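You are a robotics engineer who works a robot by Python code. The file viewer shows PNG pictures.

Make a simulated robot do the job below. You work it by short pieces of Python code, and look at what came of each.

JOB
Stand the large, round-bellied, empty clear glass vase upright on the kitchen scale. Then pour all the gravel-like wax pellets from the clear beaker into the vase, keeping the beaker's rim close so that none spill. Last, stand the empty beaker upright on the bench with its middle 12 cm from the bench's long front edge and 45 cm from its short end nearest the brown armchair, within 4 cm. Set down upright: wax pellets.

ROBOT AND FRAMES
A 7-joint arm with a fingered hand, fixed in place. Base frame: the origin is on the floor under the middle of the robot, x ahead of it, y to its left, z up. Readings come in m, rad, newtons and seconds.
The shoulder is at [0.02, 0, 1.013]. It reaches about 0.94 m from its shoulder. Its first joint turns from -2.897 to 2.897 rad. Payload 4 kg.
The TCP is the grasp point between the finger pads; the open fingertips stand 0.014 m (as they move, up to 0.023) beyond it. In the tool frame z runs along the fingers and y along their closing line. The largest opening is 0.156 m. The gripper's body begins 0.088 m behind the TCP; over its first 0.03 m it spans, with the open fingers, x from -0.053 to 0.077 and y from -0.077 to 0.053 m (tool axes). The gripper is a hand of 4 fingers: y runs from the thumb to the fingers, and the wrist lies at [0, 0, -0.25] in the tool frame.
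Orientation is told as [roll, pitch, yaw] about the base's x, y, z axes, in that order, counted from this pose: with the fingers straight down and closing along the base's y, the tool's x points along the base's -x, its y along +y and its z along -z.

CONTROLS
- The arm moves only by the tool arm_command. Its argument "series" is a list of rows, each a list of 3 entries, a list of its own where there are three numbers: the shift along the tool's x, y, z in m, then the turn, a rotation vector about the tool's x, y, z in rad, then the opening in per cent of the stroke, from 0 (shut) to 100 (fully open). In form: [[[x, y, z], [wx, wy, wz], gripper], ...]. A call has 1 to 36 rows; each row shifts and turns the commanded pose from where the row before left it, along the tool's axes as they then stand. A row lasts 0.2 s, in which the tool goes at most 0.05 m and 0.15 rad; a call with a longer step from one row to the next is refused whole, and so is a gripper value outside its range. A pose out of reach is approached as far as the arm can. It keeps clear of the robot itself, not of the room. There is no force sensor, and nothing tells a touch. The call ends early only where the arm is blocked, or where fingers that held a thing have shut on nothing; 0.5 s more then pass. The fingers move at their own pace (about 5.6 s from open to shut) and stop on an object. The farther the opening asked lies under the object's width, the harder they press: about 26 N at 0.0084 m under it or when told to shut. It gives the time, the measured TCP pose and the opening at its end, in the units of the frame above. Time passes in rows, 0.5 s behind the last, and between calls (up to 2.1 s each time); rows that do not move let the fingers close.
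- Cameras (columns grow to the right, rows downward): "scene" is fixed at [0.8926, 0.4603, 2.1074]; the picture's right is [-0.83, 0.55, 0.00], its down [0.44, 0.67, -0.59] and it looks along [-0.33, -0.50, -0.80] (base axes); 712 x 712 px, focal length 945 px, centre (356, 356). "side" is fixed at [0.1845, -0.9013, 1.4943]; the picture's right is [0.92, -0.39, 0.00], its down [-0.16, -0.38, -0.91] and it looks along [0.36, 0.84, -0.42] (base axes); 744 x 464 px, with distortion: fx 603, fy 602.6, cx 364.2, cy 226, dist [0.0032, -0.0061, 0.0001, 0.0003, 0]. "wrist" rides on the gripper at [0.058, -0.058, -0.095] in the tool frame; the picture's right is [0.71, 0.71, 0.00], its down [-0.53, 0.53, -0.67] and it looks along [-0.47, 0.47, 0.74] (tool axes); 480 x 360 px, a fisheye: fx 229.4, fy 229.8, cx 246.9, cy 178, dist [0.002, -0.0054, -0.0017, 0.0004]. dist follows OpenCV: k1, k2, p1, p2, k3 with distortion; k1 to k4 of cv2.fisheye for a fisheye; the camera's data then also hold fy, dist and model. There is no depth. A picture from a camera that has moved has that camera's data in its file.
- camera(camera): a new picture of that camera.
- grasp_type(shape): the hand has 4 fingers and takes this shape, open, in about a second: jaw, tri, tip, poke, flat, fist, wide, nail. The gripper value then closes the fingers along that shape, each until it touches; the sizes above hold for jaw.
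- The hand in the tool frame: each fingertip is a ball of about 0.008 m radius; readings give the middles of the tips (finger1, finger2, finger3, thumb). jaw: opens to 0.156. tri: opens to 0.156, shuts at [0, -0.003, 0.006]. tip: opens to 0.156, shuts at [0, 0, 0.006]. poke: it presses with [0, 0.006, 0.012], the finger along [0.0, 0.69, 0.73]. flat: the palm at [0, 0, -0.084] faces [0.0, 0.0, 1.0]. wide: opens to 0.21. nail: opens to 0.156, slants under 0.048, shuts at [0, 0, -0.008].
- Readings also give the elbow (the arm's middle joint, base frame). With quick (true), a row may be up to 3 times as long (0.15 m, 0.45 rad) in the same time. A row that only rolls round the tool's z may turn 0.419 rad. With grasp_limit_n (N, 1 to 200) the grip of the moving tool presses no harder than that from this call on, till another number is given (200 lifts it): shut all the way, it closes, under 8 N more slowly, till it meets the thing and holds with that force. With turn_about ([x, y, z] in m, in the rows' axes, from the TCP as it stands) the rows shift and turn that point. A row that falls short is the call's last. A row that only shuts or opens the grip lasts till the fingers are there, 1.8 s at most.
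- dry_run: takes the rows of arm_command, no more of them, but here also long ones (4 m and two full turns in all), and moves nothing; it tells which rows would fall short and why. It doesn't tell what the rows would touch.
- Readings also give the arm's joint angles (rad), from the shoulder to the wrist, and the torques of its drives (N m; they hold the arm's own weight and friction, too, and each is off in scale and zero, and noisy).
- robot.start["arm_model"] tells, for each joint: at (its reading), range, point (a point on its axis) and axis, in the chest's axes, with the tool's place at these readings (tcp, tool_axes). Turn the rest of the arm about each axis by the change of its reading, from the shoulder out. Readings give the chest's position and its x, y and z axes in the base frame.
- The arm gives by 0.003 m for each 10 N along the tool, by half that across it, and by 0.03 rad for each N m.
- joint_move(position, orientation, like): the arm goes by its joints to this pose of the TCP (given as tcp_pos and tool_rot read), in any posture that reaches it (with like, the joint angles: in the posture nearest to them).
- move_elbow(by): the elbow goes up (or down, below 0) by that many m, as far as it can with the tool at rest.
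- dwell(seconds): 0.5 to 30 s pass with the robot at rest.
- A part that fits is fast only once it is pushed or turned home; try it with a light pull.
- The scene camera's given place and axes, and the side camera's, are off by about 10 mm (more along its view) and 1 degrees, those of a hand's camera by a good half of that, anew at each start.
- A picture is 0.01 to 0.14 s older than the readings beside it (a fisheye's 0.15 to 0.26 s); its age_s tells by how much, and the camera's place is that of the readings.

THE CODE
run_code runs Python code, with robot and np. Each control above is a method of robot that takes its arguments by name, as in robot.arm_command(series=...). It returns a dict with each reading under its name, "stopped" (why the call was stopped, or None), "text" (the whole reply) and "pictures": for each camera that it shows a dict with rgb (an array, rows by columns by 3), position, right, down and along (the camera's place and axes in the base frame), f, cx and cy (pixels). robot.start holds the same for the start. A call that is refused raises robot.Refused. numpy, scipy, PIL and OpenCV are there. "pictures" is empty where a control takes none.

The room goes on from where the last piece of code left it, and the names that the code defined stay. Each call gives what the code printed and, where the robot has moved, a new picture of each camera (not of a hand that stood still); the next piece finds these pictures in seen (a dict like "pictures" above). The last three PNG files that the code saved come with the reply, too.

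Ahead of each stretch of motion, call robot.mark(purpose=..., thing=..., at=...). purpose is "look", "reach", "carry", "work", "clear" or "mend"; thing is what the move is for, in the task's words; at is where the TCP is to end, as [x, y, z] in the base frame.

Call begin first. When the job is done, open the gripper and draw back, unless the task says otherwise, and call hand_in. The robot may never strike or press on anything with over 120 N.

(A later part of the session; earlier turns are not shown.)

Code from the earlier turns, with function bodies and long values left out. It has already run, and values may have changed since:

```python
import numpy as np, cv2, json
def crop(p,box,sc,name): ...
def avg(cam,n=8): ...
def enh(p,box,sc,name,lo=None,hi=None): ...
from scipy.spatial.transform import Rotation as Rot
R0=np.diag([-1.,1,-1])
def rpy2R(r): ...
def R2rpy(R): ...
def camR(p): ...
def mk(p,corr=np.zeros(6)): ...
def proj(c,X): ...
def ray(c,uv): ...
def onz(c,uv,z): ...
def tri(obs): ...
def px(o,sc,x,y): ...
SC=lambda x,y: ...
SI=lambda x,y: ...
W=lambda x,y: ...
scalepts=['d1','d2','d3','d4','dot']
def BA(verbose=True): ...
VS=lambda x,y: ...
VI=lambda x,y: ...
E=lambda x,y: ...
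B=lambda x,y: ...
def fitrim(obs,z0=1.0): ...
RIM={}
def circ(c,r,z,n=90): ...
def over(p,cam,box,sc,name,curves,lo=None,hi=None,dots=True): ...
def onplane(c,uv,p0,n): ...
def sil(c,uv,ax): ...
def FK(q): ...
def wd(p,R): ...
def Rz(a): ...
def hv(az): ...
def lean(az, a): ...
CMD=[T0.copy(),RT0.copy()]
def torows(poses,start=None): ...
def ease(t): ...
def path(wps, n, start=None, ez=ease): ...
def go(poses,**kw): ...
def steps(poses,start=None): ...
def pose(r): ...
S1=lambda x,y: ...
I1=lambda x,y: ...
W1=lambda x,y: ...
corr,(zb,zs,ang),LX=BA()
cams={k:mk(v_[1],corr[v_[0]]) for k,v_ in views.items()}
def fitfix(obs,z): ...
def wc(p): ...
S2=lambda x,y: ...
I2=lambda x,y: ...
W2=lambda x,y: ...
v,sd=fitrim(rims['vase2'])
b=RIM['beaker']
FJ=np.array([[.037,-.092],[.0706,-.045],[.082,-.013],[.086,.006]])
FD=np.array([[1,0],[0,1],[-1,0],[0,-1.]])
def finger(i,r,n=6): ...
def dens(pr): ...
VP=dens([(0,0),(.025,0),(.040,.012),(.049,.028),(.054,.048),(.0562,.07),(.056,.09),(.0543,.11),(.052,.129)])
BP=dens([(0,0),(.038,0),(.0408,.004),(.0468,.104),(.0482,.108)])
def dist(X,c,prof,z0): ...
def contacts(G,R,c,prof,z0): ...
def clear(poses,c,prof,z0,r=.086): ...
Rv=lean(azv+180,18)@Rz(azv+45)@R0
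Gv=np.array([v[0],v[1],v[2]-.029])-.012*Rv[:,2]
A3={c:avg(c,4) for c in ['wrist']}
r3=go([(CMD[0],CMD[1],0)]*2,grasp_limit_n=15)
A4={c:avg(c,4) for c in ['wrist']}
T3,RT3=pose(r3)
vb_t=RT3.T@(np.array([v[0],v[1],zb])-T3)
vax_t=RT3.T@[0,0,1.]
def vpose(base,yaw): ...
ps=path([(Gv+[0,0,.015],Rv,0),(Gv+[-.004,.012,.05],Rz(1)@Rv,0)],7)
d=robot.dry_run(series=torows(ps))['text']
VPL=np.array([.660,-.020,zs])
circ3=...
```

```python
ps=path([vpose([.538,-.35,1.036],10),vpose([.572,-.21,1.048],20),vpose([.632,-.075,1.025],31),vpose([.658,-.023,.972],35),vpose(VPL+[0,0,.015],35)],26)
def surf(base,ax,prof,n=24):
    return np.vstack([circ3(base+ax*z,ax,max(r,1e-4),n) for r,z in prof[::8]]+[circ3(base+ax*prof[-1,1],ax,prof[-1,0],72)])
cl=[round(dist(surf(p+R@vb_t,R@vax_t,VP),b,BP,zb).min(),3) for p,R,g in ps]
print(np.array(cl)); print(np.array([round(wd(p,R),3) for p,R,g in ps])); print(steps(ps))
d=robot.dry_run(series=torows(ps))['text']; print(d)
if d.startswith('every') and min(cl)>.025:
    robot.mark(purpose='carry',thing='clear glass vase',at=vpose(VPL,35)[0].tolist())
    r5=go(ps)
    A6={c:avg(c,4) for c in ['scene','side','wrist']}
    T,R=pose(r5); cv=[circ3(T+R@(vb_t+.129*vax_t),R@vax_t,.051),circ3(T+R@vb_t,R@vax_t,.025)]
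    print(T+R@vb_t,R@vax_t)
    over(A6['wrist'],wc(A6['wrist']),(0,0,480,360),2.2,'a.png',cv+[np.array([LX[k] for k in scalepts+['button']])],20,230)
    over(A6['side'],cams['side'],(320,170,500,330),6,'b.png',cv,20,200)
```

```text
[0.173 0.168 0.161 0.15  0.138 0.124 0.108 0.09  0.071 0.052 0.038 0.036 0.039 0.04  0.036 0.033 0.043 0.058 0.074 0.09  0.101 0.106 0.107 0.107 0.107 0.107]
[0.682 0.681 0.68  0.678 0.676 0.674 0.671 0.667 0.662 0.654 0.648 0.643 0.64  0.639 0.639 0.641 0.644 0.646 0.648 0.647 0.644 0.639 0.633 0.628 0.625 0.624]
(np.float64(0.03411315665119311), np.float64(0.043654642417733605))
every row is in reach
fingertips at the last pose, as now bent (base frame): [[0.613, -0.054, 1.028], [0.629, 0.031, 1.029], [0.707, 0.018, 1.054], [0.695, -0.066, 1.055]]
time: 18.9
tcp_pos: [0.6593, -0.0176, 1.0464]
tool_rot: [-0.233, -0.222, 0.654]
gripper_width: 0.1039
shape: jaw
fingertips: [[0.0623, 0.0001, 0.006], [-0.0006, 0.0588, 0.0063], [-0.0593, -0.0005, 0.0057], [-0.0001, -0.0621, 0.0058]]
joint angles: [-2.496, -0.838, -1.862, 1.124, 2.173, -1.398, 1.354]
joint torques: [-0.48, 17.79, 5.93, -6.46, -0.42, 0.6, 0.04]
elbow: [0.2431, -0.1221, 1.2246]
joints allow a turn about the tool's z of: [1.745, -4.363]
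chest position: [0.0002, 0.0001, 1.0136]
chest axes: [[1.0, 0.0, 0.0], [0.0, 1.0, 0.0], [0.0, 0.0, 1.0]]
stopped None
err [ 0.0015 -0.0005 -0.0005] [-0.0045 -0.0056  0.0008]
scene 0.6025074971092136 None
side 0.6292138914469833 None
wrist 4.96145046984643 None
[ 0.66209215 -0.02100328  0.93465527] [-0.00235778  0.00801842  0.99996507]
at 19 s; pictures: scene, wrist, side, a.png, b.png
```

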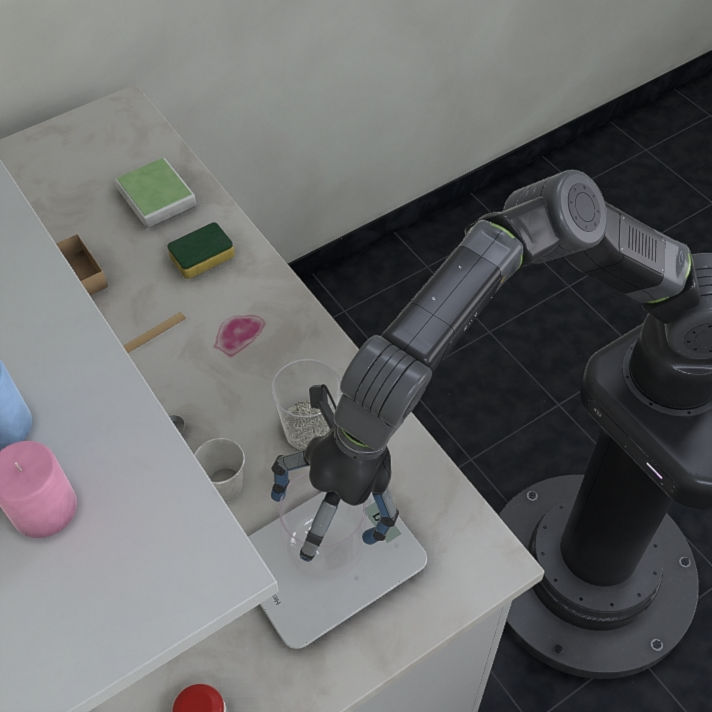

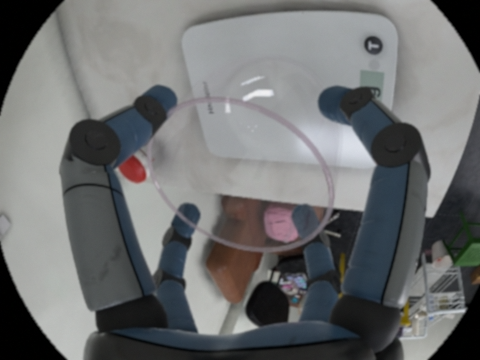

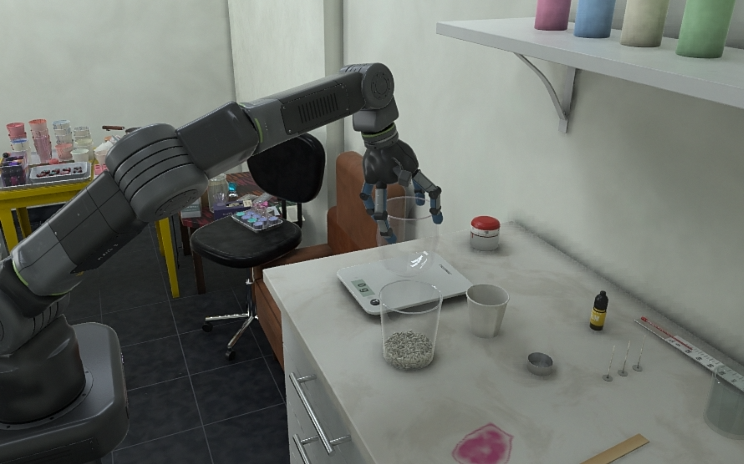

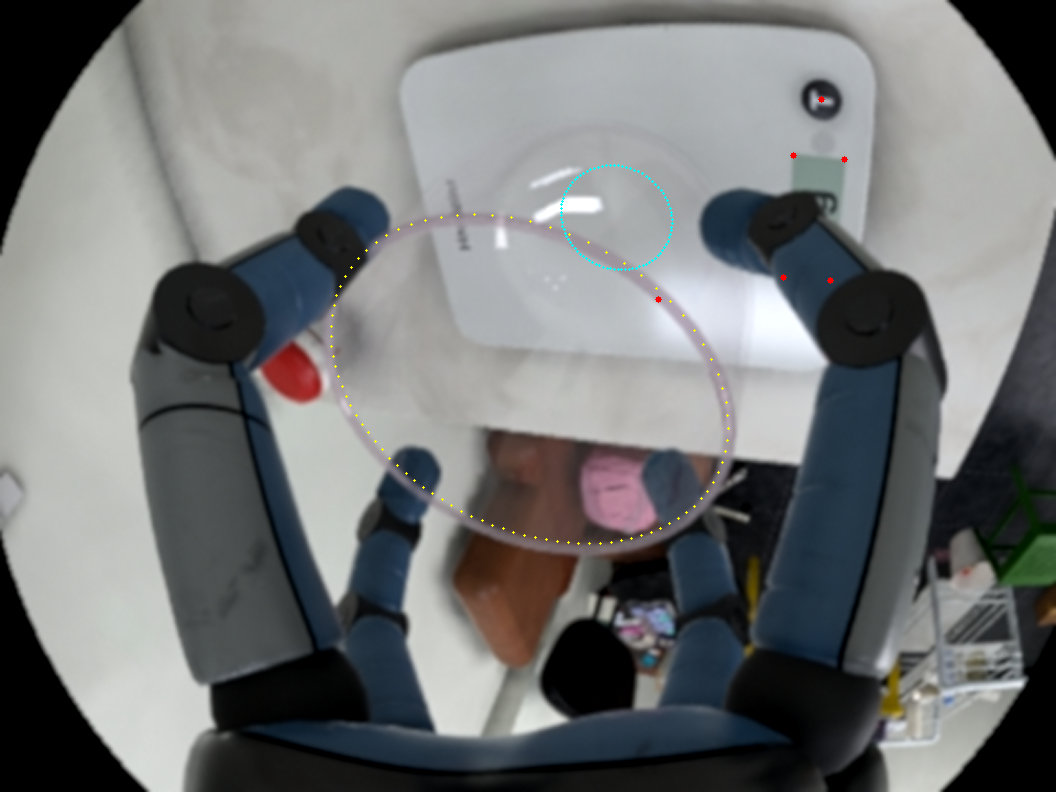

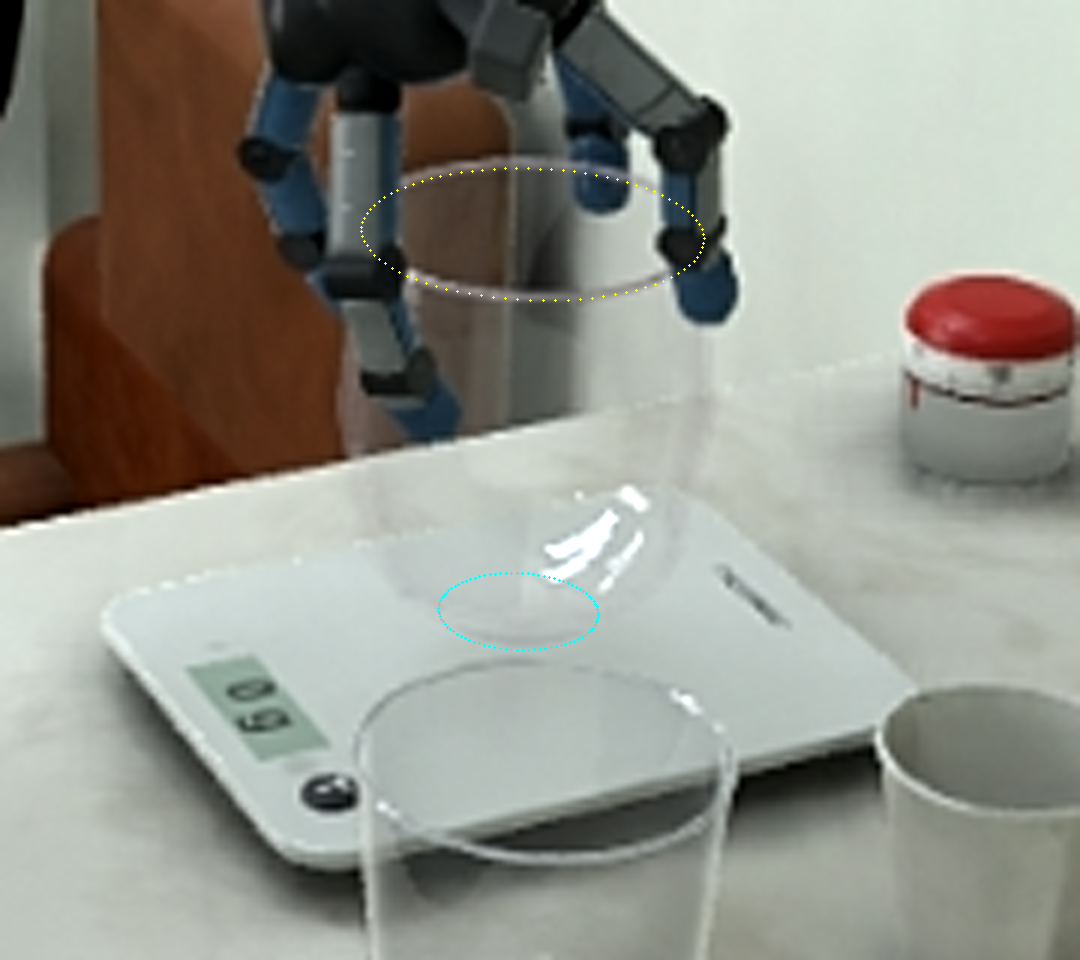

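```python
ps=path([vpose(VPL+[0,0,-.0003],35)],6)
r6=go(ps)
A7={c:avg(c,4) for c in ['scene','side']}
enh(A7['side'],(320,170,500,330),6,'b.png',20,200)
enh(A7['scene'],(260,460,440,620),6,'a.png',20,200)
```

```text
time: 20.2
tcp_pos: [0.6594, -0.016, 1.0332]
tool_rot: [-0.233, -0.224, 0.652]
gripper_width: 0.1039
shape: jaw
fingertips: [[0.0623, 0.0001, 0.006], [-0.0006, 0.0588, 0.0063], [-0.0593, -0.0005, 0.0057], [-0.0001, -0.0621, 0.0058]]
joint angles: [-2.48, -0.846, -1.862, 1.164, 2.162, -1.367, 1.374]
joint torques: [0.18, 17.52, 6.1, -6.42, -0.43, 0.62, -0.02]
elbow: [0.241, -0.1257, 1.2212]
joints allow a turn about the tool's z of: [1.745, -4.363]
chest position: [0.0002, 0.0001, 1.0136]
chest axes: [[1.0, 0.0, 0.0], [0.0, 1.0, 0.0], [0.0, 0.0, 1.0]]
stopped None
err [0.0016 0.0011 0.0016] [-0.0033 -0.0072 -0.0012]
scene 0.603125343007336 None
side 0.6297307839200568 None
at 20 s; pictures: scene, wrist, side, b.png, a.png
```

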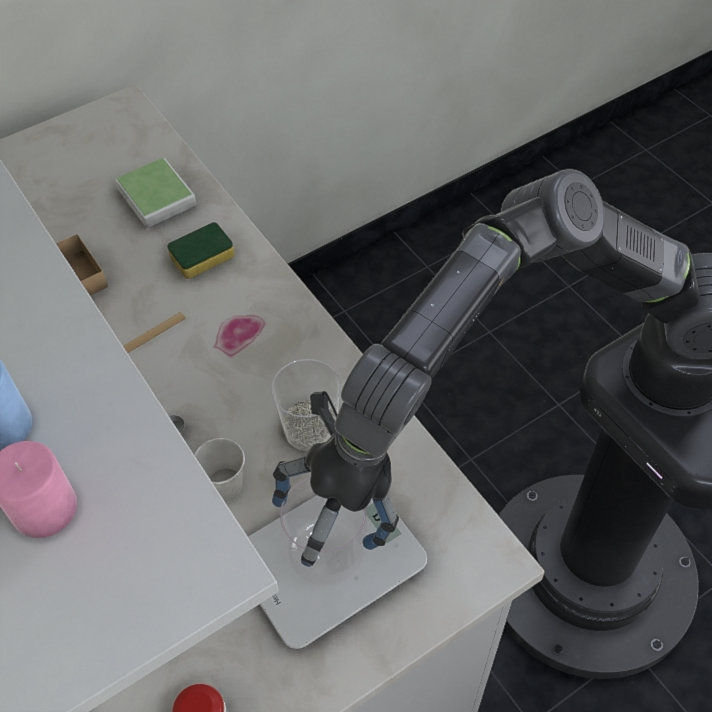

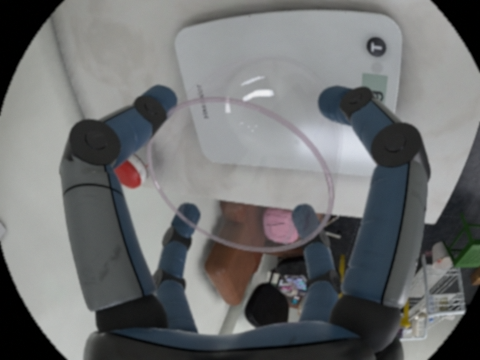

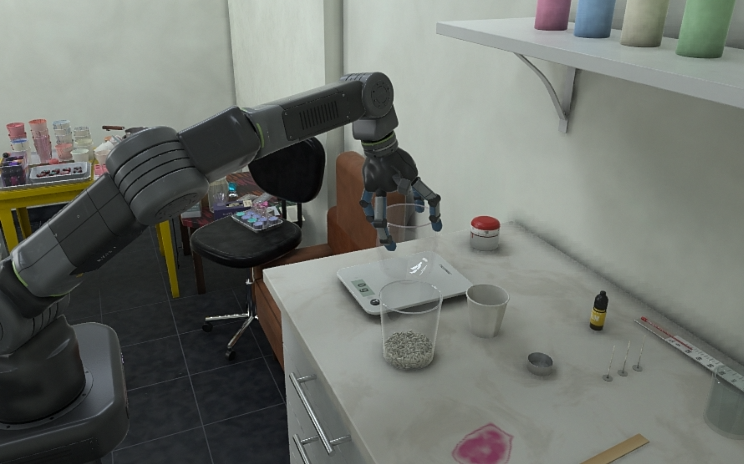

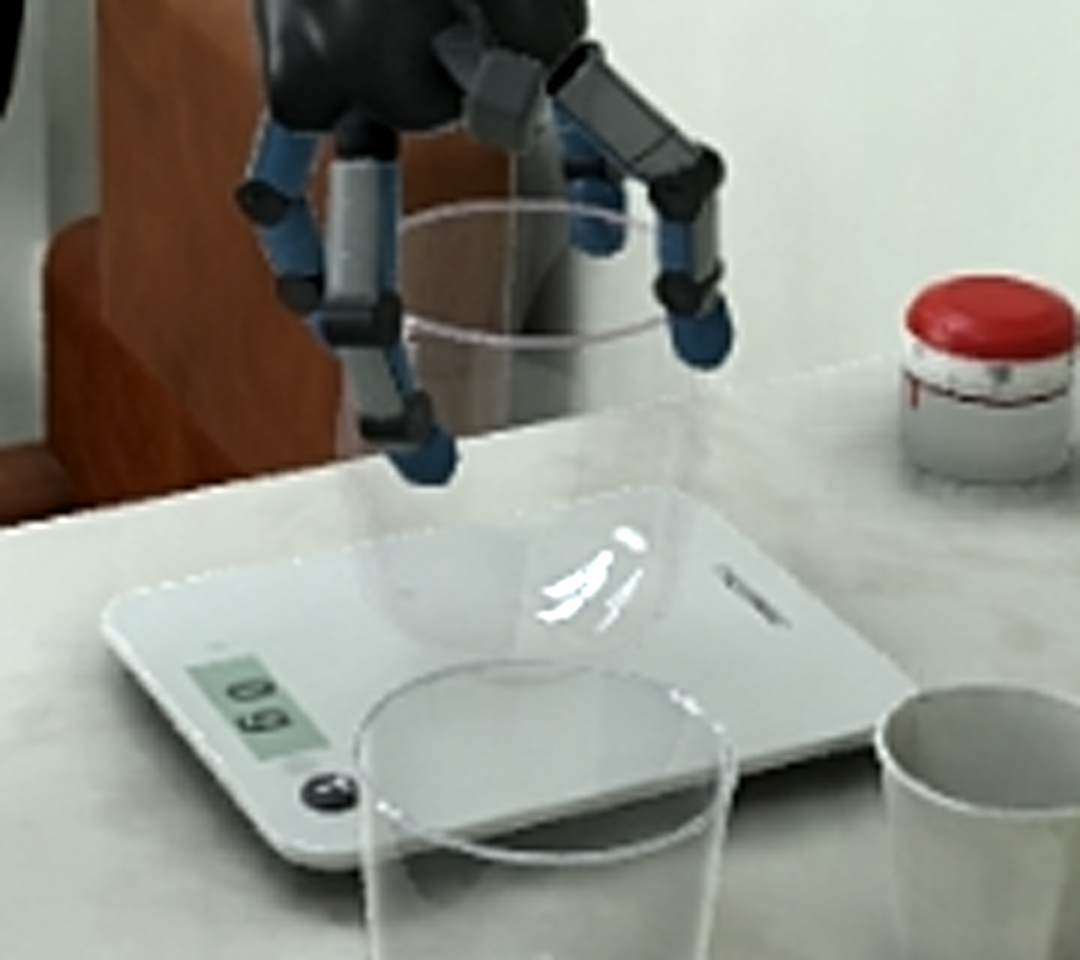

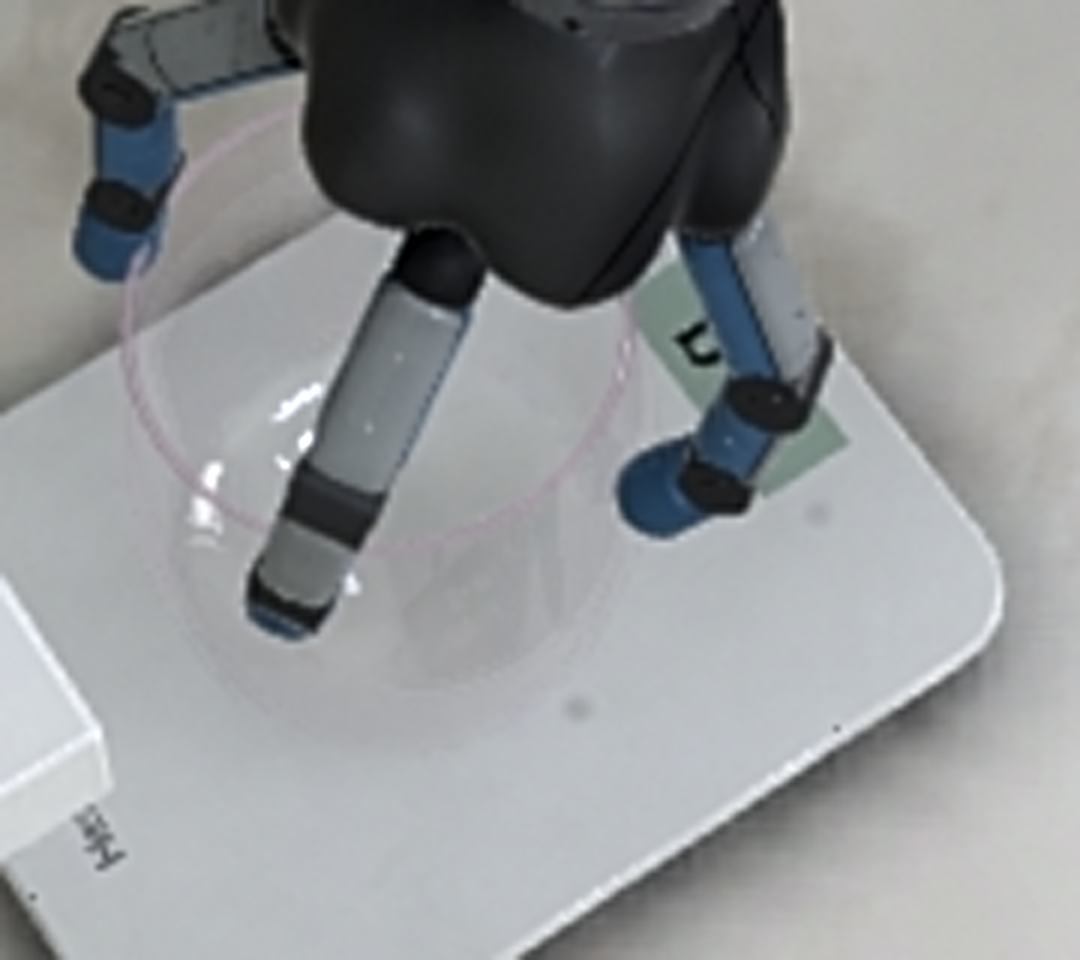

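```python
r6=go(path([vpose(VPL+[0,0,-.0025],35)],2))
A7={c:avg(c,2) for c in ['side']}
enh(A7['side'],(320,170,500,330),5,'b.png',20,200)
```

```text
time: 21.2
tcp_pos: [0.6595, -0.0169, 1.0316]
tool_rot: [-0.23, -0.226, 0.654]
gripper_width: 0.1039
shape: jaw
fingertips: [[0.0616, 0.0006, 0.0059], [-0.0004, 0.0595, 0.0056], [-0.0593, -0.0005, 0.0057], [-0.0001, -0.0621, 0.0058]]
joint angles: [-2.477, -0.848, -1.861, 1.168, 2.162, -1.363, 1.374]
joint torques: [0.05, 15.94, 5.08, -4.84, -0.27, 0.07, 0.02]
elbow: [0.2404, -0.1286, 1.2224]
joints allow a turn about the tool's z of: [1.745, -4.363]
chest position: [0.0002, 0.0001, 1.0136]
chest axes: [[1.0, 0.0, 0.0], [0.0, 1.0, 0.0], [0.0, 0.0, 1.0]]
stopped None
err [0.0017 0.0002 0.0022] [ 0.0002 -0.007   0.0015]
side 0.4186359651155605 None
at 21 s; pictures: scene, wrist, side, b.png
```

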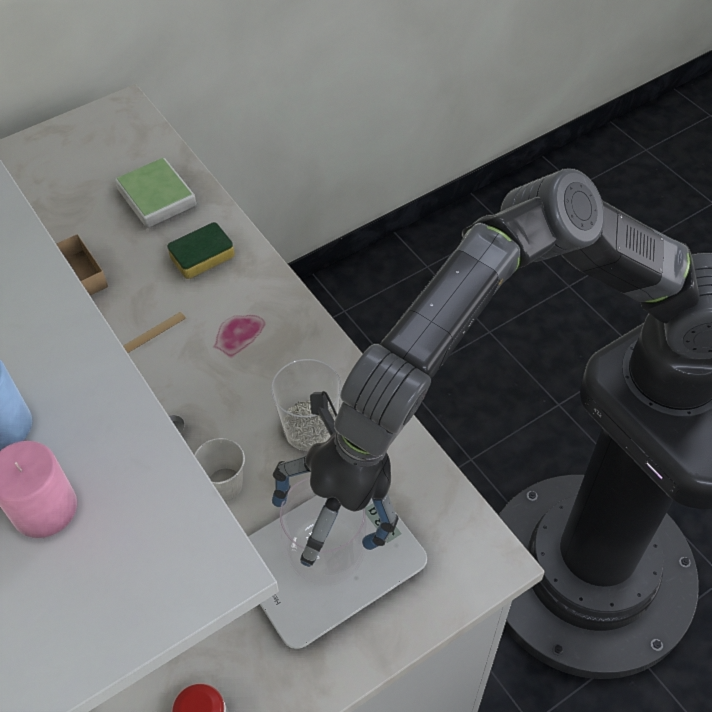

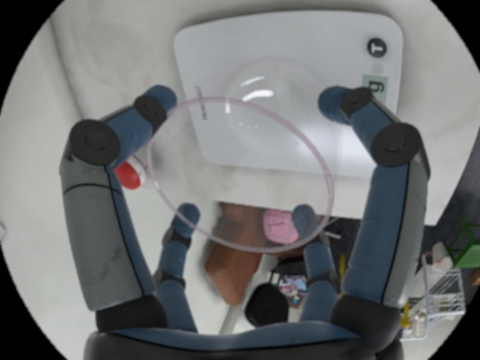

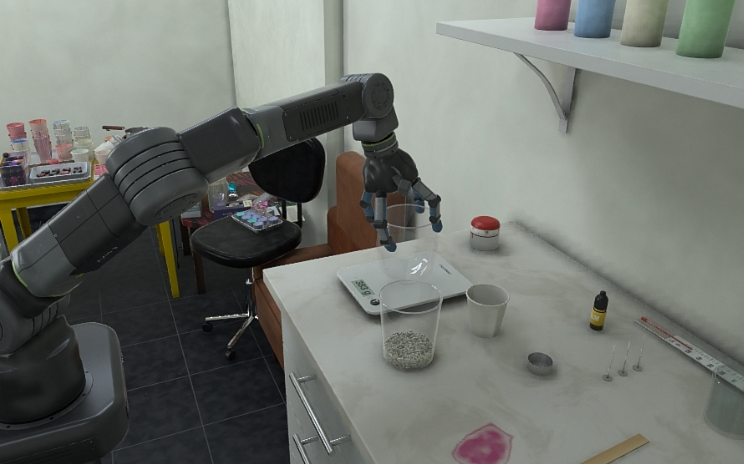

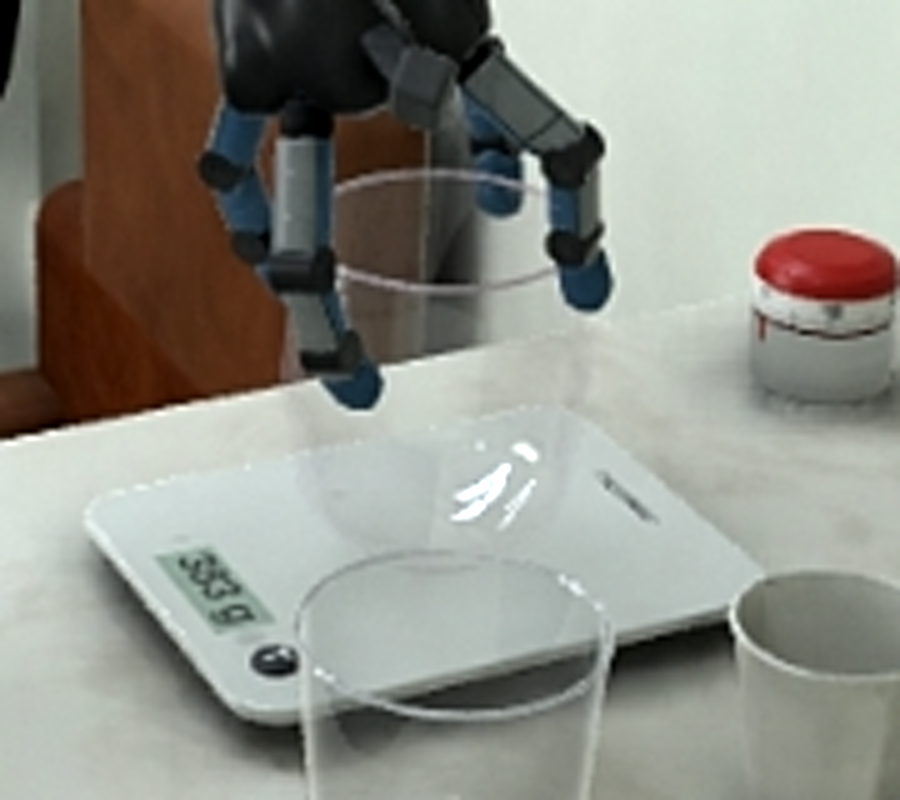

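```python
from scipy.optimize import fsolve
from functools import lru_cache
LL=np.linalg.norm(np.diff(FJ,axis=0),axis=1)
@lru_cache(None)
def fj(r):
    def J(x):
        a=np.array([x[0],x[0]-x[1],x[0]-1.6*x[1]]); return np.vstack([FJ[0],FJ[0]+np.cumsum(np.c_[LL*np.sin(a),LL*np.cos(a)],0)])
    return J(fsolve(lambda x:J(x)[-1]-[r,.006],[.65,.6]))
def finger(i,r,n=6):
    J=fj(round(r,4)); P=np.vstack([np.linspace(J[k],J[k+1],n,endpoint=False) for k in range(3)]+[J[3:]])
    return np.c_[P[:,:1]*FD[i],P[:,1]]
print(fj(.06),fj(.052))
AL=32; WAZ=-100
def Rbk(waz): return lean(waz,AL)@Rz(waz+135)@R0
Rb=Rbk(WAZ)
Gb=np.array([b[0],b[1],b[2]-.040])-.006*Rb[:,2]+.002*hv(WAZ+180)
print(Gb,wd(Gb,Rb)); print(contacts(Gb,Rb,b,BP,zb))
T,R=pose(r6); VC=T+R@vb_t; VC[2]=zs; VT=VC+[0,0,.129]; print(VC)
bb_t=Rb.T@(np.array([b[0],b[1],zb])-Gb); bax_t=Rb.T@[0,0,1.]; lip_t=Rb.T@(b[:3]+.047*hv(WAZ+180)-Gb)
def bR(uaz,beta): return lean(uaz,beta)@Rz(uaz-WAZ-180)@Rb
def ppose(uaz,beta,back,h):
    R=bR(uaz,beta); return (VT-back*hv(uaz)+[0,0,h]-R@lip_t,R,0)
def IK(p,R,q0):
    q=np.array(q0,float)
    for it in range(30):
        P,Q,_=FK(q); e=np.r_[p-P,Rot.from_matrix(R@Q.T).as_rotvec()*.3]
        if np.linalg.norm(e)<1e-4: break
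        J=np.zeros((6,7))
        for i in range(7):
            dq=q.copy(); dq[i]+=1e-4; P2,Q2,_=FK(dq); J[:,i]=np.r_[P2-P,Rot.from_matrix(Q2@np.linalg.inv(Q)).as_rotvec()*.3]/1e-4
        q+=J.T@np.linalg.solve(J@J.T+1e-5*np.eye(6),e)
    return q
for U in [120,135,150]:
    key=[(CMD[0]-.08*CMD[1][:,2],CMD[1],100),(Gb-.09*Rb[:,2],Rb,100),(Gb,Rb,100),(Gb+[0,0,.04],Rb,0),(np.array([.585,-.18,1.075]),bR(100,25),0),(np.array([.64,-.125,1.085]),bR((100+U)/2,45),0),ppose(U,62,.022,.032),ppose(U,80,.016,.02),ppose(U,95,.016,.015),ppose(U,110,.016,.015),ppose(U,122,.014,.018),ppose(U,135,.012,.03)]
    print(U,[round(float(wd(p,R)),3) for p,R,g in key]); print(robot.dry_run(series=torows(key))['text'])
    q=np.array(r6['joint angles']); st=CMD
    for k in key:
        for p,R,g in path([k],6,start=st): q=IK(p,R,q)
        st=[k[0],k[1]]; print(q.round(2),FK(q)[2][3].round(2),k[0].round(3))
```

```text
[[ 0.037      -0.092     ]
 [ 0.07087723 -0.04519943]
 [ 0.06883295 -0.01129101]
 [ 0.06        0.006     ]] [[ 0.037      -0.092     ]
 [ 0.06844153 -0.04352949]
 [ 0.06300349 -0.0099976 ]
 [ 0.052       0.006     ]]
[ 0.56894944 -0.21123436  0.9755516 ] 0.650903791889255
[[   0.0564    0.006     0.0476    0.0476 -151.4137   -0.0002]
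 [   0.0564    0.006     0.0899    0.0899  128.0699   -0.0001]
 [   0.0564    0.006     0.0899    0.0899   31.9301   -0.0001]
 [   0.0564    0.006     0.0476    0.0476  -48.5863   -0.0002]]
[ 0.66245015 -0.01977     0.92016684]
120 [0.63, 0.694, 0.651, 0.663, 0.682, 0.682, 0.692, 0.643, 0.609, 0.583, 0.568, 0.559]
would fall short: row 7 (row 7: joint 1 at its end (1 is at the shoulder); short by 0.018 m and 0.07 rad; another posture of the arm reaches the last pose)
fingertips at the last pose, as now bent (base frame): [[0.626, -0.04, 1.182], [0.637, -0.055, 1.098], [0.709, -0.014, 1.099], [0.701, 0.004, 1.182]]
[-2.47 -0.76 -1.8   1.08  2.22 -1.51  1.33] [ 0.22 -0.11  1.24] [ 0.633 -0.013  1.106]
[-2.38 -1.18 -1.77  0.21  2.44 -2.06  0.66] [ 0.27 -0.18  1.13] [ 0.561 -0.258  1.052]
[-2.82 -1.38 -1.9  -0.49  2.32 -2.18  0.4 ] [ 0.34 -0.07  1.06] [ 0.569 -0.211  0.976]
[-2.77 -1.3  -1.88 -0.39  2.33 -2.19  0.47] [ 0.33 -0.08  1.09] [ 0.569 -0.211  1.016]
[-2.87 -1.14 -2.12 -0.15  2.17 -2.14  0.25] [ 0.32 -0.05  1.13] [ 0.585 -0.18   1.075]
[-3.09 -1.14 -2.29 -0.15  2.02 -1.97  0.16] [0.33 0.01 1.13] [ 0.64  -0.125  1.085]
[-3.16 -1.08 -2.39  0.05  1.94 -1.74  0.17] [0.32 0.03 1.14] [ 0.7   -0.085  1.107]
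[-3.46 -1.4  -2.6  -0.56  1.76 -1.65 -0.03] [0.32 0.12 1.04] [ 0.692 -0.071  1.111]
[-3.56 -1.59 -2.72 -0.78  1.68 -1.53 -0.03] [0.31 0.14 0.97] [ 0.686 -0.06   1.115]
[-3.59 -1.77 -2.84 -0.93  1.59 -1.41  0.02] [0.3  0.15 0.92] [ 0.679 -0.048  1.121]
[-3.58 -1.9  -2.93 -1.01  1.51 -1.33  0.1 ] [0.28 0.13 0.87] [ 0.671 -0.035  1.127]
[-3.55 -2.01 -3.04 -1.05  1.4  -1.25  0.21] [0.28 0.11 0.84] [ 0.664 -0.022  1.138]
135 [0.63, 0.694, 0.651, 0.663, 0.682, 0.677, 0.682, 0.617, 0.571, 0.534, 0.512, 0.5]
every row is in reach
fingertips at the last pose, as now bent (base frame): [[0.632, -0.049, 1.182], [0.648, -0.061, 1.098], [0.706, -0.002, 1.099], [0.694, 0.013, 1.182]]
[-2.47 -0.76 -1.8   1.08  2.22 -1.51  1.33] [ 0.22 -0.11  1.24] [ 0.633 -0.013  1.106]
[-2.38 -1.18 -1.77  0.21  2.44 -2.06  0.66] [ 0.27 -0.18  1.13] [ 0.561 -0.258  1.052]
[-2.82 -1.38 -1.9  -0.49  2.32 -2.18  0.4 ] [ 0.34 -0.07  1.06] [ 0.569 -0.211  0.976]
[-2.77 -1.3  -1.88 -0.39  2.33 -2.19  0.47] [ 0.33 -0.08  1.09] [ 0.569 -0.211  1.016]
[-2.87 -1.14 -2.12 -0.15  2.17 -2.14  0.25] [ 0.32 -0.05  1.13] [ 0.585 -0.18   1.075]
[-3.12 -1.17 -2.31 -0.23  2.02 -1.97 -0.01] [0.33 0.02 1.12] [ 0.64  -0.125  1.085]
[-3.23 -1.16 -2.39 -0.15  1.98 -1.69 -0.15] [0.33 0.05 1.12] [ 0.716 -0.073  1.107]
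[-3.51 -1.45 -2.55 -0.74  1.88 -1.55 -0.32] [0.32 0.14 1.02] [ 0.704 -0.061  1.111]
[-3.6  -1.65 -2.65 -1.    1.84 -1.38 -0.32] [0.3  0.16 0.96] [ 0.695 -0.053  1.115]
[-3.64 -1.85 -2.74 -1.17  1.79 -1.21 -0.25] [0.28 0.16 0.89] [ 0.685 -0.043  1.121]
[-3.64 -2.   -2.82 -1.27  1.71 -1.08 -0.13] [0.26 0.14 0.85] [ 0.675 -0.033  1.127]
[-3.59 -2.13 -2.92 -1.32  1.58 -0.96  0.04] [0.25 0.12 0.81] [ 0.664 -0.022  1.138]
150 [0.63, 0.694, 0.651, 0.663, 0.682, 0.672, 0.675, 0.596, 0.539, 0.493, 0.466, 0.45]
every row is in reach
fingertips at the last pose, as now bent (base frame): [[0.641, -0.056, 1.182], [0.659, -0.064, 1.098], [0.7, 0.008, 1.099], [0.685, 0.019, 1.182]]
[-2.47 -0.76 -1.8   1.08  2.22 -1.51  1.33] [ 0.22 -0.11  1.24] [ 0.633 -0.013  1.106]
[-2.38 -1.18 -1.77  0.21  2.44 -2.06  0.66] [ 0.27 -0.18  1.13] [ 0.561 -0.258  1.052]
[-2.82 -1.38 -1.9  -0.49  2.32 -2.18  0.4 ] [ 0.34 -0.07  1.06] [ 0.569 -0.211  0.976]
[-2.77 -1.3  -1.88 -0.39  2.33 -2.19  0.47] [ 0.33 -0.08  1.09] [ 0.569 -0.211  1.016]
[-2.87 -1.14 -2.12 -0.15  2.17 -2.14  0.25] [ 0.32 -0.05  1.13] [ 0.585 -0.18   1.075]
[-3.14 -1.18 -2.31 -0.29  2.03 -1.96 -0.16] [0.33 0.03 1.11] [ 0.64  -0.125  1.085]
[-3.26 -1.19 -2.36 -0.25  2.05 -1.64 -0.42] [0.33 0.06 1.11] [ 0.728 -0.057  1.107]
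[-3.53 -1.46 -2.48 -0.86  2.01 -1.48 -0.61] [0.31 0.15 1.02] [ 0.713 -0.049  1.111]
[-3.64 -1.66 -2.54 -1.15  2.03 -1.28 -0.64] [0.29 0.17 0.95] [ 0.703 -0.043  1.115]
[-3.7  -1.86 -2.59 -1.35  2.05 -1.05 -0.6 ] [0.27 0.18 0.89] [ 0.69  -0.036  1.121]
[-3.72 -2.03 -2.63 -1.46  2.03 -0.86 -0.5 ] [0.24 0.17 0.84] [ 0.678 -0.029  1.127]
[-3.71 -2.17 -2.68 -1.52  1.91 -0.66 -0.31] [0.22 0.15 0.8 ] [ 0.665 -0.021  1.138]
at 21 s; pictures: scene, wrist, side
```

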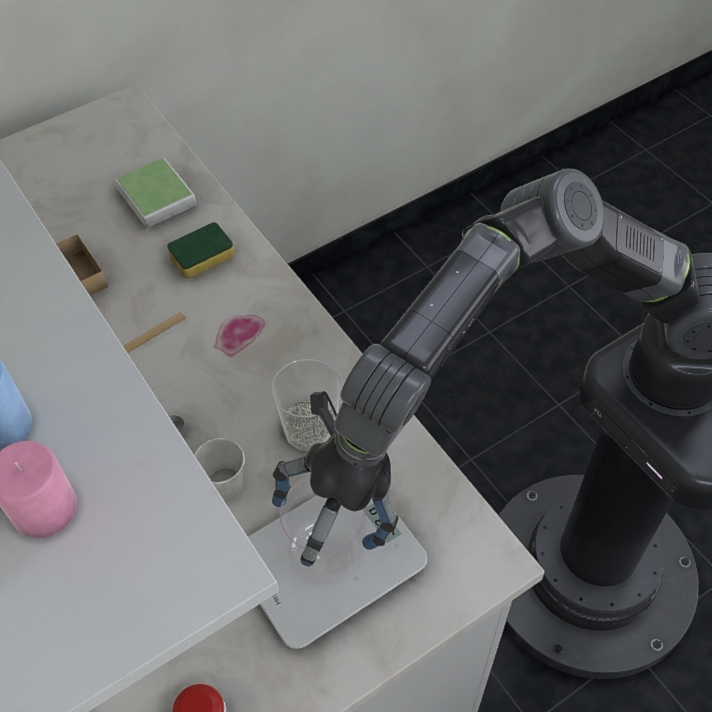

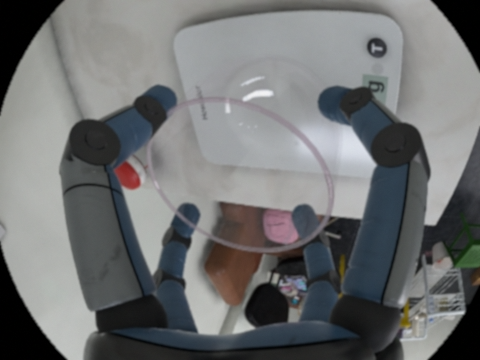

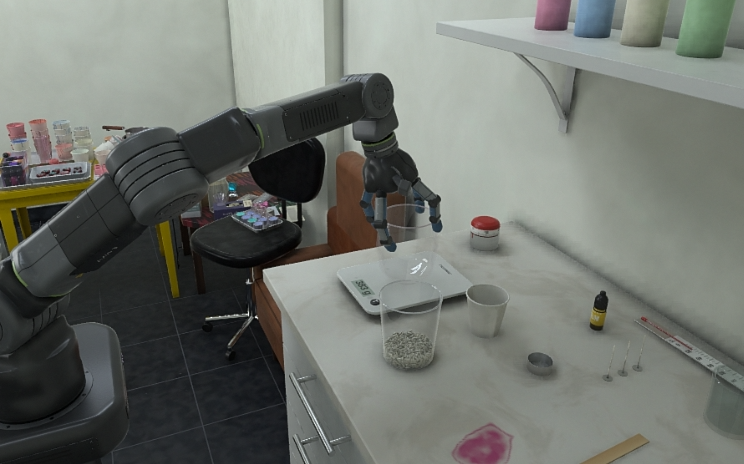

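```python
WAZ=-112; U=150
Rb=Rbk(WAZ)
Gb=np.array([b[0],b[1],b[2]-.042])-.006*Rb[:,2]+.002*hv(WAZ+180)
bb_t=Rb.T@(np.array([b[0],b[1],zb])-Gb); bax_t=Rb.T@[0,0,1.]; lip_t=Rb.T@(b[:3]+.047*hv(WAZ+180)-Gb)
print(contacts(Gb,Rb,b,BP,zb))
Pb=Gb-.075*Rb[:,2]+.012*hv(WAZ+180)+[0,0,.005]
def mix(Ra,Rb_,t): return Rot.from_rotvec(Rot.from_matrix(Rb_@Ra.T).as_rotvec()*t).as_matrix()@Ra
p0,Rc=CMD
up=p0+[-.012,0,.075]
ps=path([(p0+[-.004,0,.04],Rc,100),(up+[-.01,-.015,0],mix(Rc,Rb,.08),100),(np.array([.585,-.15,1.10]),mix(Rc,Rb,.62),100),(Pb,Rb,100)],22)
CP=dens([(0,0),(.025,0),(.035,.07)]); cup=RIM['cup']
print(clear(ps,VC,VP,zs)); print(clear(ps,b,BP,zb)); print(np.array([wd(p,R) for p,R,g in ps]).round(3),steps(ps))
ps2=path([(Gb,Rb,90)],7,start=[Pb,Rb]); print(clear(ps2,b,BP,zb,.078),clear(ps2,cup,CP,zb,.086),clear(ps2,VC,VP,zs,.086))
key=[(Gb,Rb,100),(Gb+[0,0,.05],Rb,0),ppose(U,62,.022,.032),ppose(U,80,.016,.02),ppose(U,95,.016,.015),ppose(U,110,.016,.015),ppose(U,122,.014,.018),ppose(U,135,.012,.03)]
print(robot.dry_run(series=torows(ps+key))['text'])
```

```text
[[   0.0566    0.006     0.0455    0.0455 -163.4075   -0.0001]
 [   0.0566    0.006     0.0879    0.0879  116.0755   -0.0001]
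 [   0.0566    0.006     0.0879    0.0879   19.9245   -0.0001]
 [   0.0566    0.006     0.0455    0.0455  -60.5925   -0.0001]]
[0.015 0.018 0.022 0.025 0.03  0.038 0.045 0.047 0.05  0.056 0.064 0.067 0.074 0.083 0.091 0.098 0.106 0.114 0.121 0.127 0.13  0.132]
[0.087 0.087 0.088 0.09  0.095 0.098 0.095 0.086 0.076 0.065 0.057 0.052 0.048 0.045 0.039 0.033 0.03  0.031 0.033 0.037 0.04  0.041]
[0.617 0.62  0.624 0.628 0.633 0.636 0.635 0.631 0.629 0.629 0.631 0.635 0.639 0.643 0.645 0.646 0.648 0.649 0.651 0.652 0.653 0.653] (np.float64(0.02327771231350405), np.float64(0.06341202030607308))
[0.033 0.032 0.025 0.015 0.013 0.012 0.011] [0.097 0.088 0.075 0.061 0.05  0.043 0.04 ] [0.13  0.125 0.118 0.111 0.104 0.101 0.099]
every row is in reach
fingertips at the last pose, as now bent (base frame): [[0.643, -0.057, 1.183], [0.66, -0.065, 1.1], [0.702, 0.007, 1.1], [0.686, 0.018, 1.184]]
at 21 s; pictures: scene, wrist, side
```

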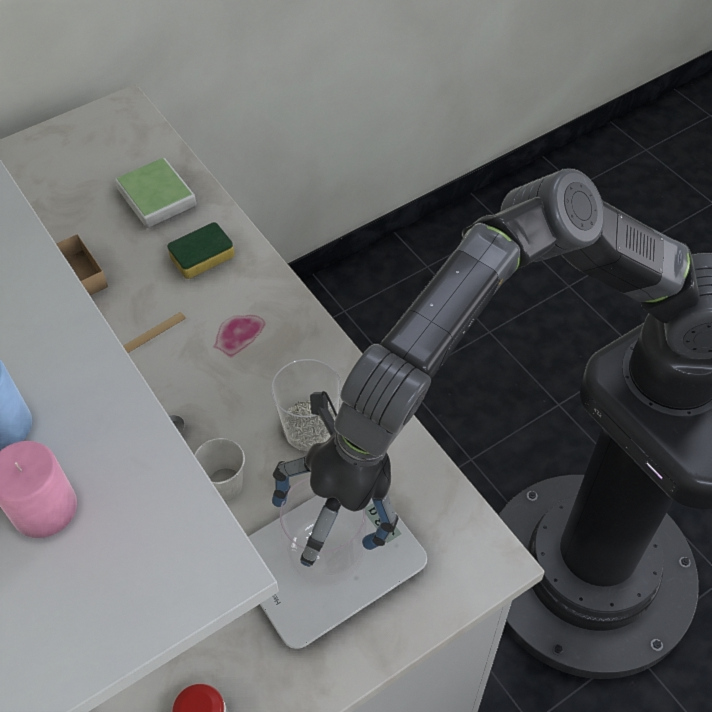

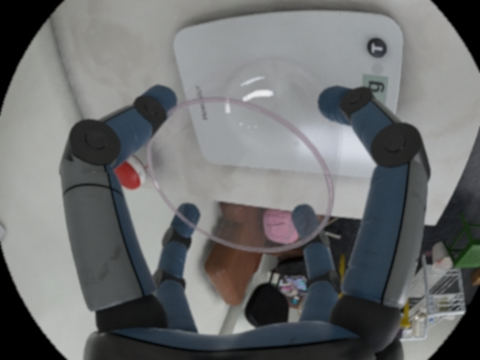

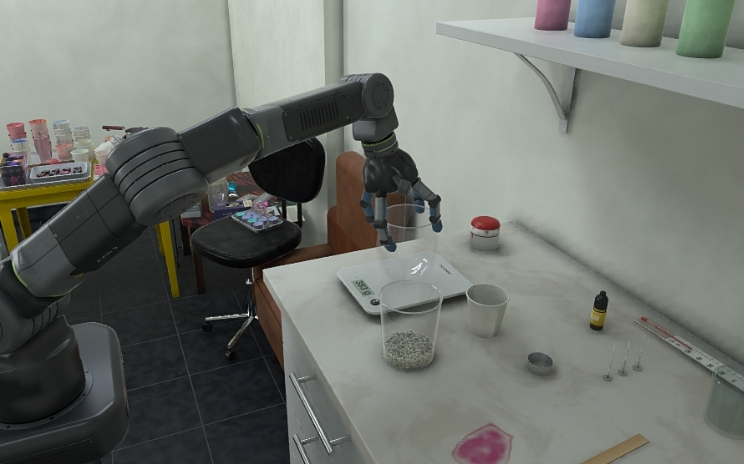

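```python
robot.mark(purpose='clear',thing='clear glass vase',at=CMD[0].tolist())
r=go([(CMD[0],CMD[1],100)])
if r['gripper_width']>.145:
    robot.mark(purpose='reach',thing='clear beaker of wax pellets',at=Gb.tolist())
    r7=go(ps)
    A8={c:avg(c,6) for c in ['scene','side','wrist']}
    cv=[circ(VT,.051,VT[2]),circ(b,.047,b[2])]
    over(A8['wrist'],wc(A8['wrist']),(100,60,380,340),3.7,'a.png',cv,20,230)
    over(A8['scene'],cams['scene'],(240,340,440,620),4,'b.png',cv,20,200)
```

```text
time: 23.0
tcp_pos: [0.6588, -0.0177, 1.0305]
tool_rot: [-0.233, -0.223, 0.654]
gripper_width: 0.1555
shape: jaw
fingertips: [[0.0855, -0.0004, 0.0075], [-0.0001, 0.0866, 0.007], [-0.0866, -0.0008, 0.0067], [-0.0002, -0.0864, 0.0059]]
joint angles: [-2.477, -0.848, -1.862, 1.171, 2.161, -1.363, 1.375]
joint torques: [0.09, 16.95, 5.66, -5.85, -0.23, 0.36, -0.01]
elbow: [0.2412, -0.1271, 1.2222]
joints allow a turn about the tool's z of: [1.745, -4.363]
chest position: [0.0002, 0.0001, 1.0136]
chest axes: [[1.0, 0.0, 0.0], [0.0, 1.0, 0.0], [0.0, 0.0, 1.0]]
stopped None
err [ 0.001  -0.0006  0.0011] [-0.0039 -0.0064  0.0008]
time: 27.8
tcp_pos: [0.5606, -0.236, 1.0418]
tool_rot: [0.413, -0.383, 0.318]
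gripper_width: 0.1555
shape: jaw
fingertips: [[0.0855, -0.0004, 0.0075], [-0.0001, 0.0866, 0.007], [-0.0866, -0.0008, 0.0067], [-0.0002, -0.0864, 0.0059]]
joint angles: [-1.993, -1.148, -1.555, 0.901, 2.45, -1.702, 1.084]
joint torques: [-0.49, 19.08, 6.36, -2.77, 0.66, 0.13, 0.03]
elbow: [0.1779, -0.2553, 1.1467]
joints allow a turn about the tool's z of: [2.094, -4.189]
chest position: [0.0002, 0.0001, 1.0136]
chest axes: [[1.0, 0.0, 0.0], [0.0, 1.0, 0.0], [0.0, 0.0, 1.0]]
stopped None
err [ 0.0023  0.0009 -0.0004] [-0.003   0.0001 -0.0025]
scene 0.6631481248881739 None
side 0.6915138398197943 None
wrist 5.785979365281336 None
at 28 s; pictures: scene, wrist, side, a.png, b.png
```

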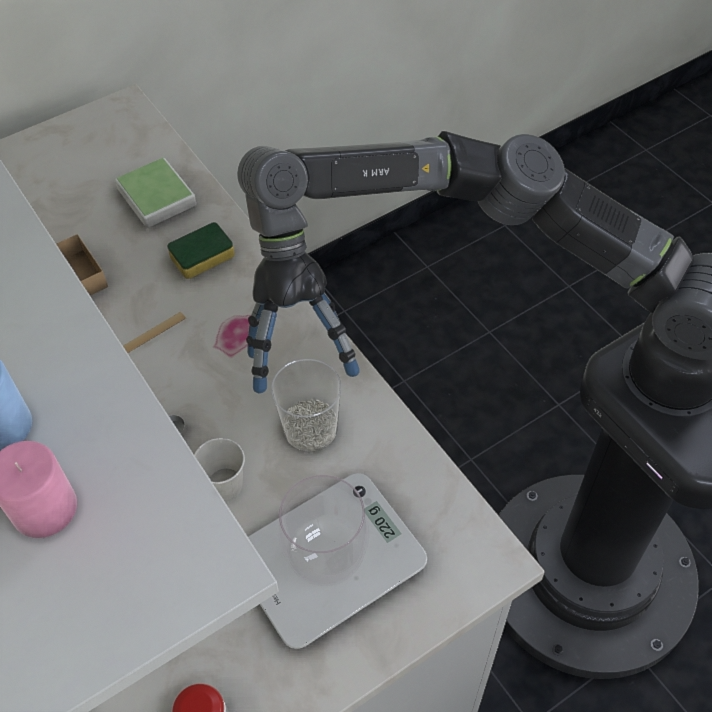

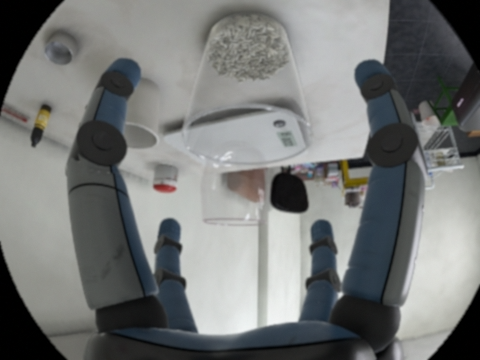

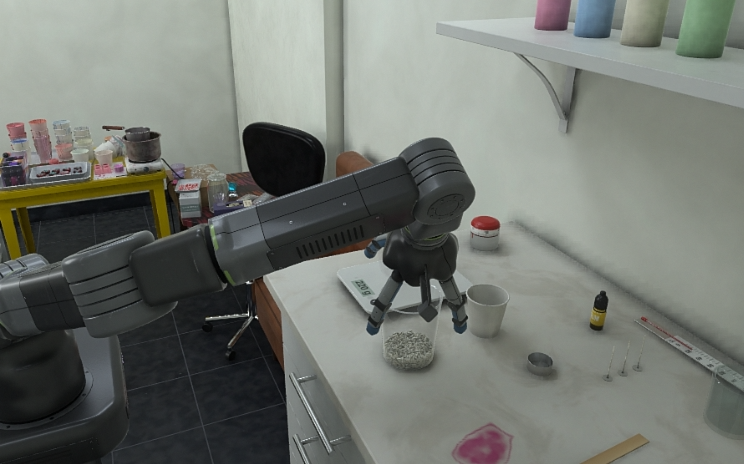

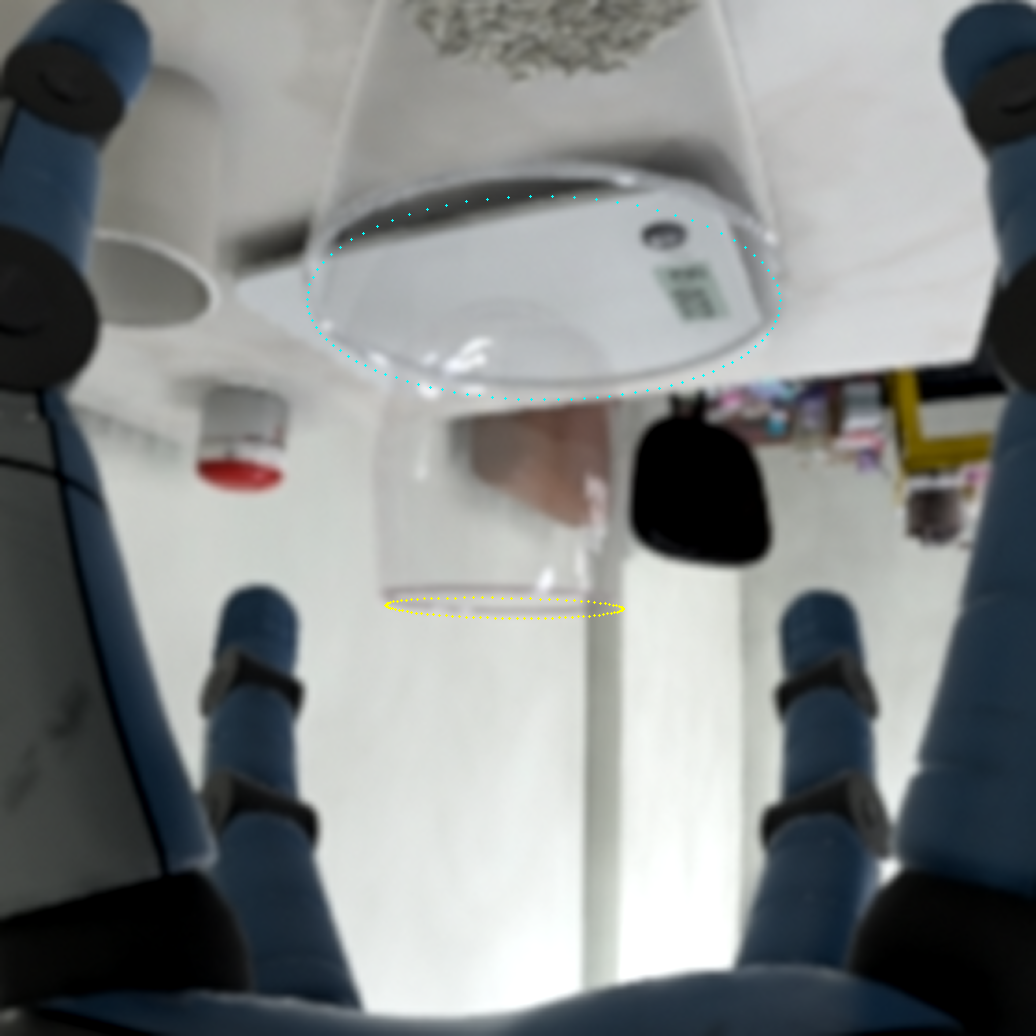

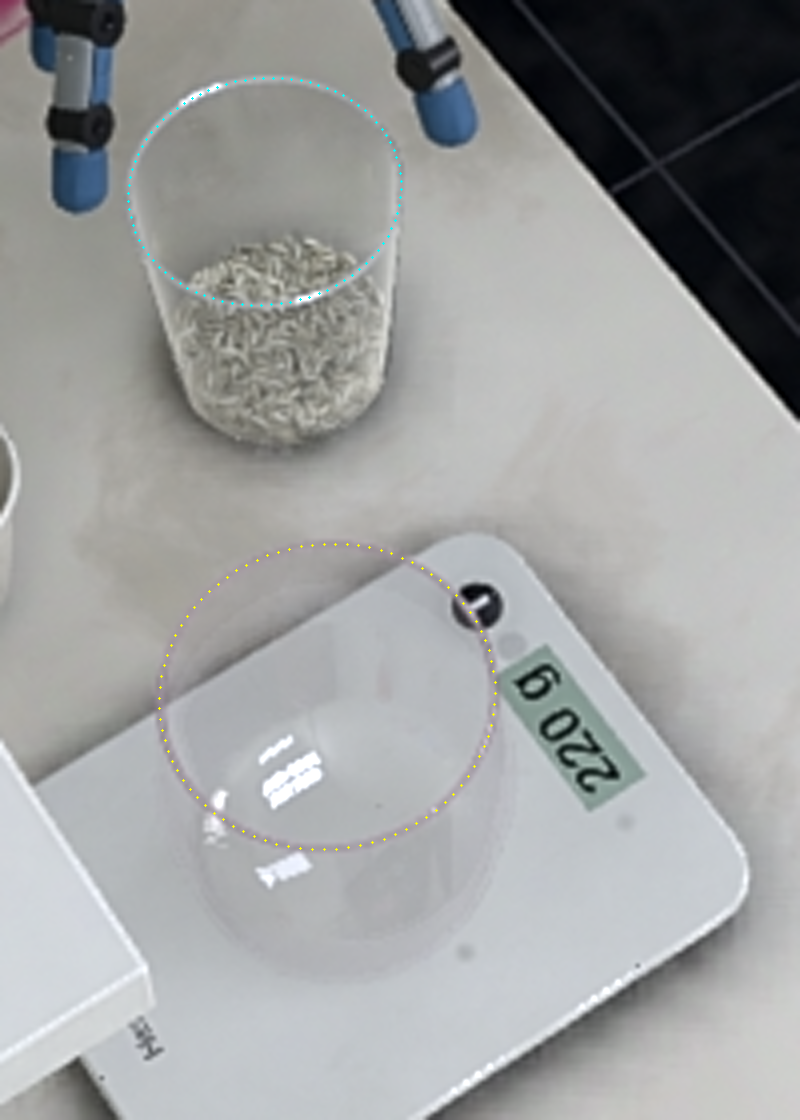

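```python
r8=go(path([(Gb-[.001,.0005,0],Rb,88)],8))
A9={c:avg(c,4) for c in ['scene','wrist']}
cv=[circ(VT,.051,VT[2]),circ(b,.047,b[2])]
over(A9['wrist'],wc(A9['wrist']),(0,0,480,360),2.2,'a.png',cv,20,230)
over(A9['scene'],cams['scene'],(240,330,400,470),6,'b.png',cv,20,200)
```

```text
time: 29.7
tcp_pos: [0.57, -0.2102, 0.9725]
tool_rot: [0.413, -0.383, 0.318]
gripper_width: 0.1375
shape: jaw
fingertips: [[0.0758, -0.0004, 0.0069], [0.0003, 0.0765, 0.0064], [-0.0756, -0.0003, 0.0062], [0.0004, -0.0777, 0.0057]]
joint angles: [-1.936, -1.229, -1.573, 1.117, 2.405, -1.531, 1.134]
joint torques: [0.41, 18.27, 7.61, -2.29, 0.51, 0.33, 0.01]
elbow: [0.1649, -0.2753, 1.1222]
joints allow a turn about the tool's z of: [2.094, -4.189]
chest position: [0.0002, 0.0001, 1.0136]
chest axes: [[1.0, 0.0, 0.0], [0.0, 1.0, 0.0], [0.0, 0.0, 1.0]]
stopped None
err [ 0.0023  0.0015 -0.0011] [-0.003   0.0001 -0.0025]
scene 0.6032705544872581 None
wrist 1.890874566248147 None
at 30 s; pictures: scene, wrist, side, a.png, b.png
```

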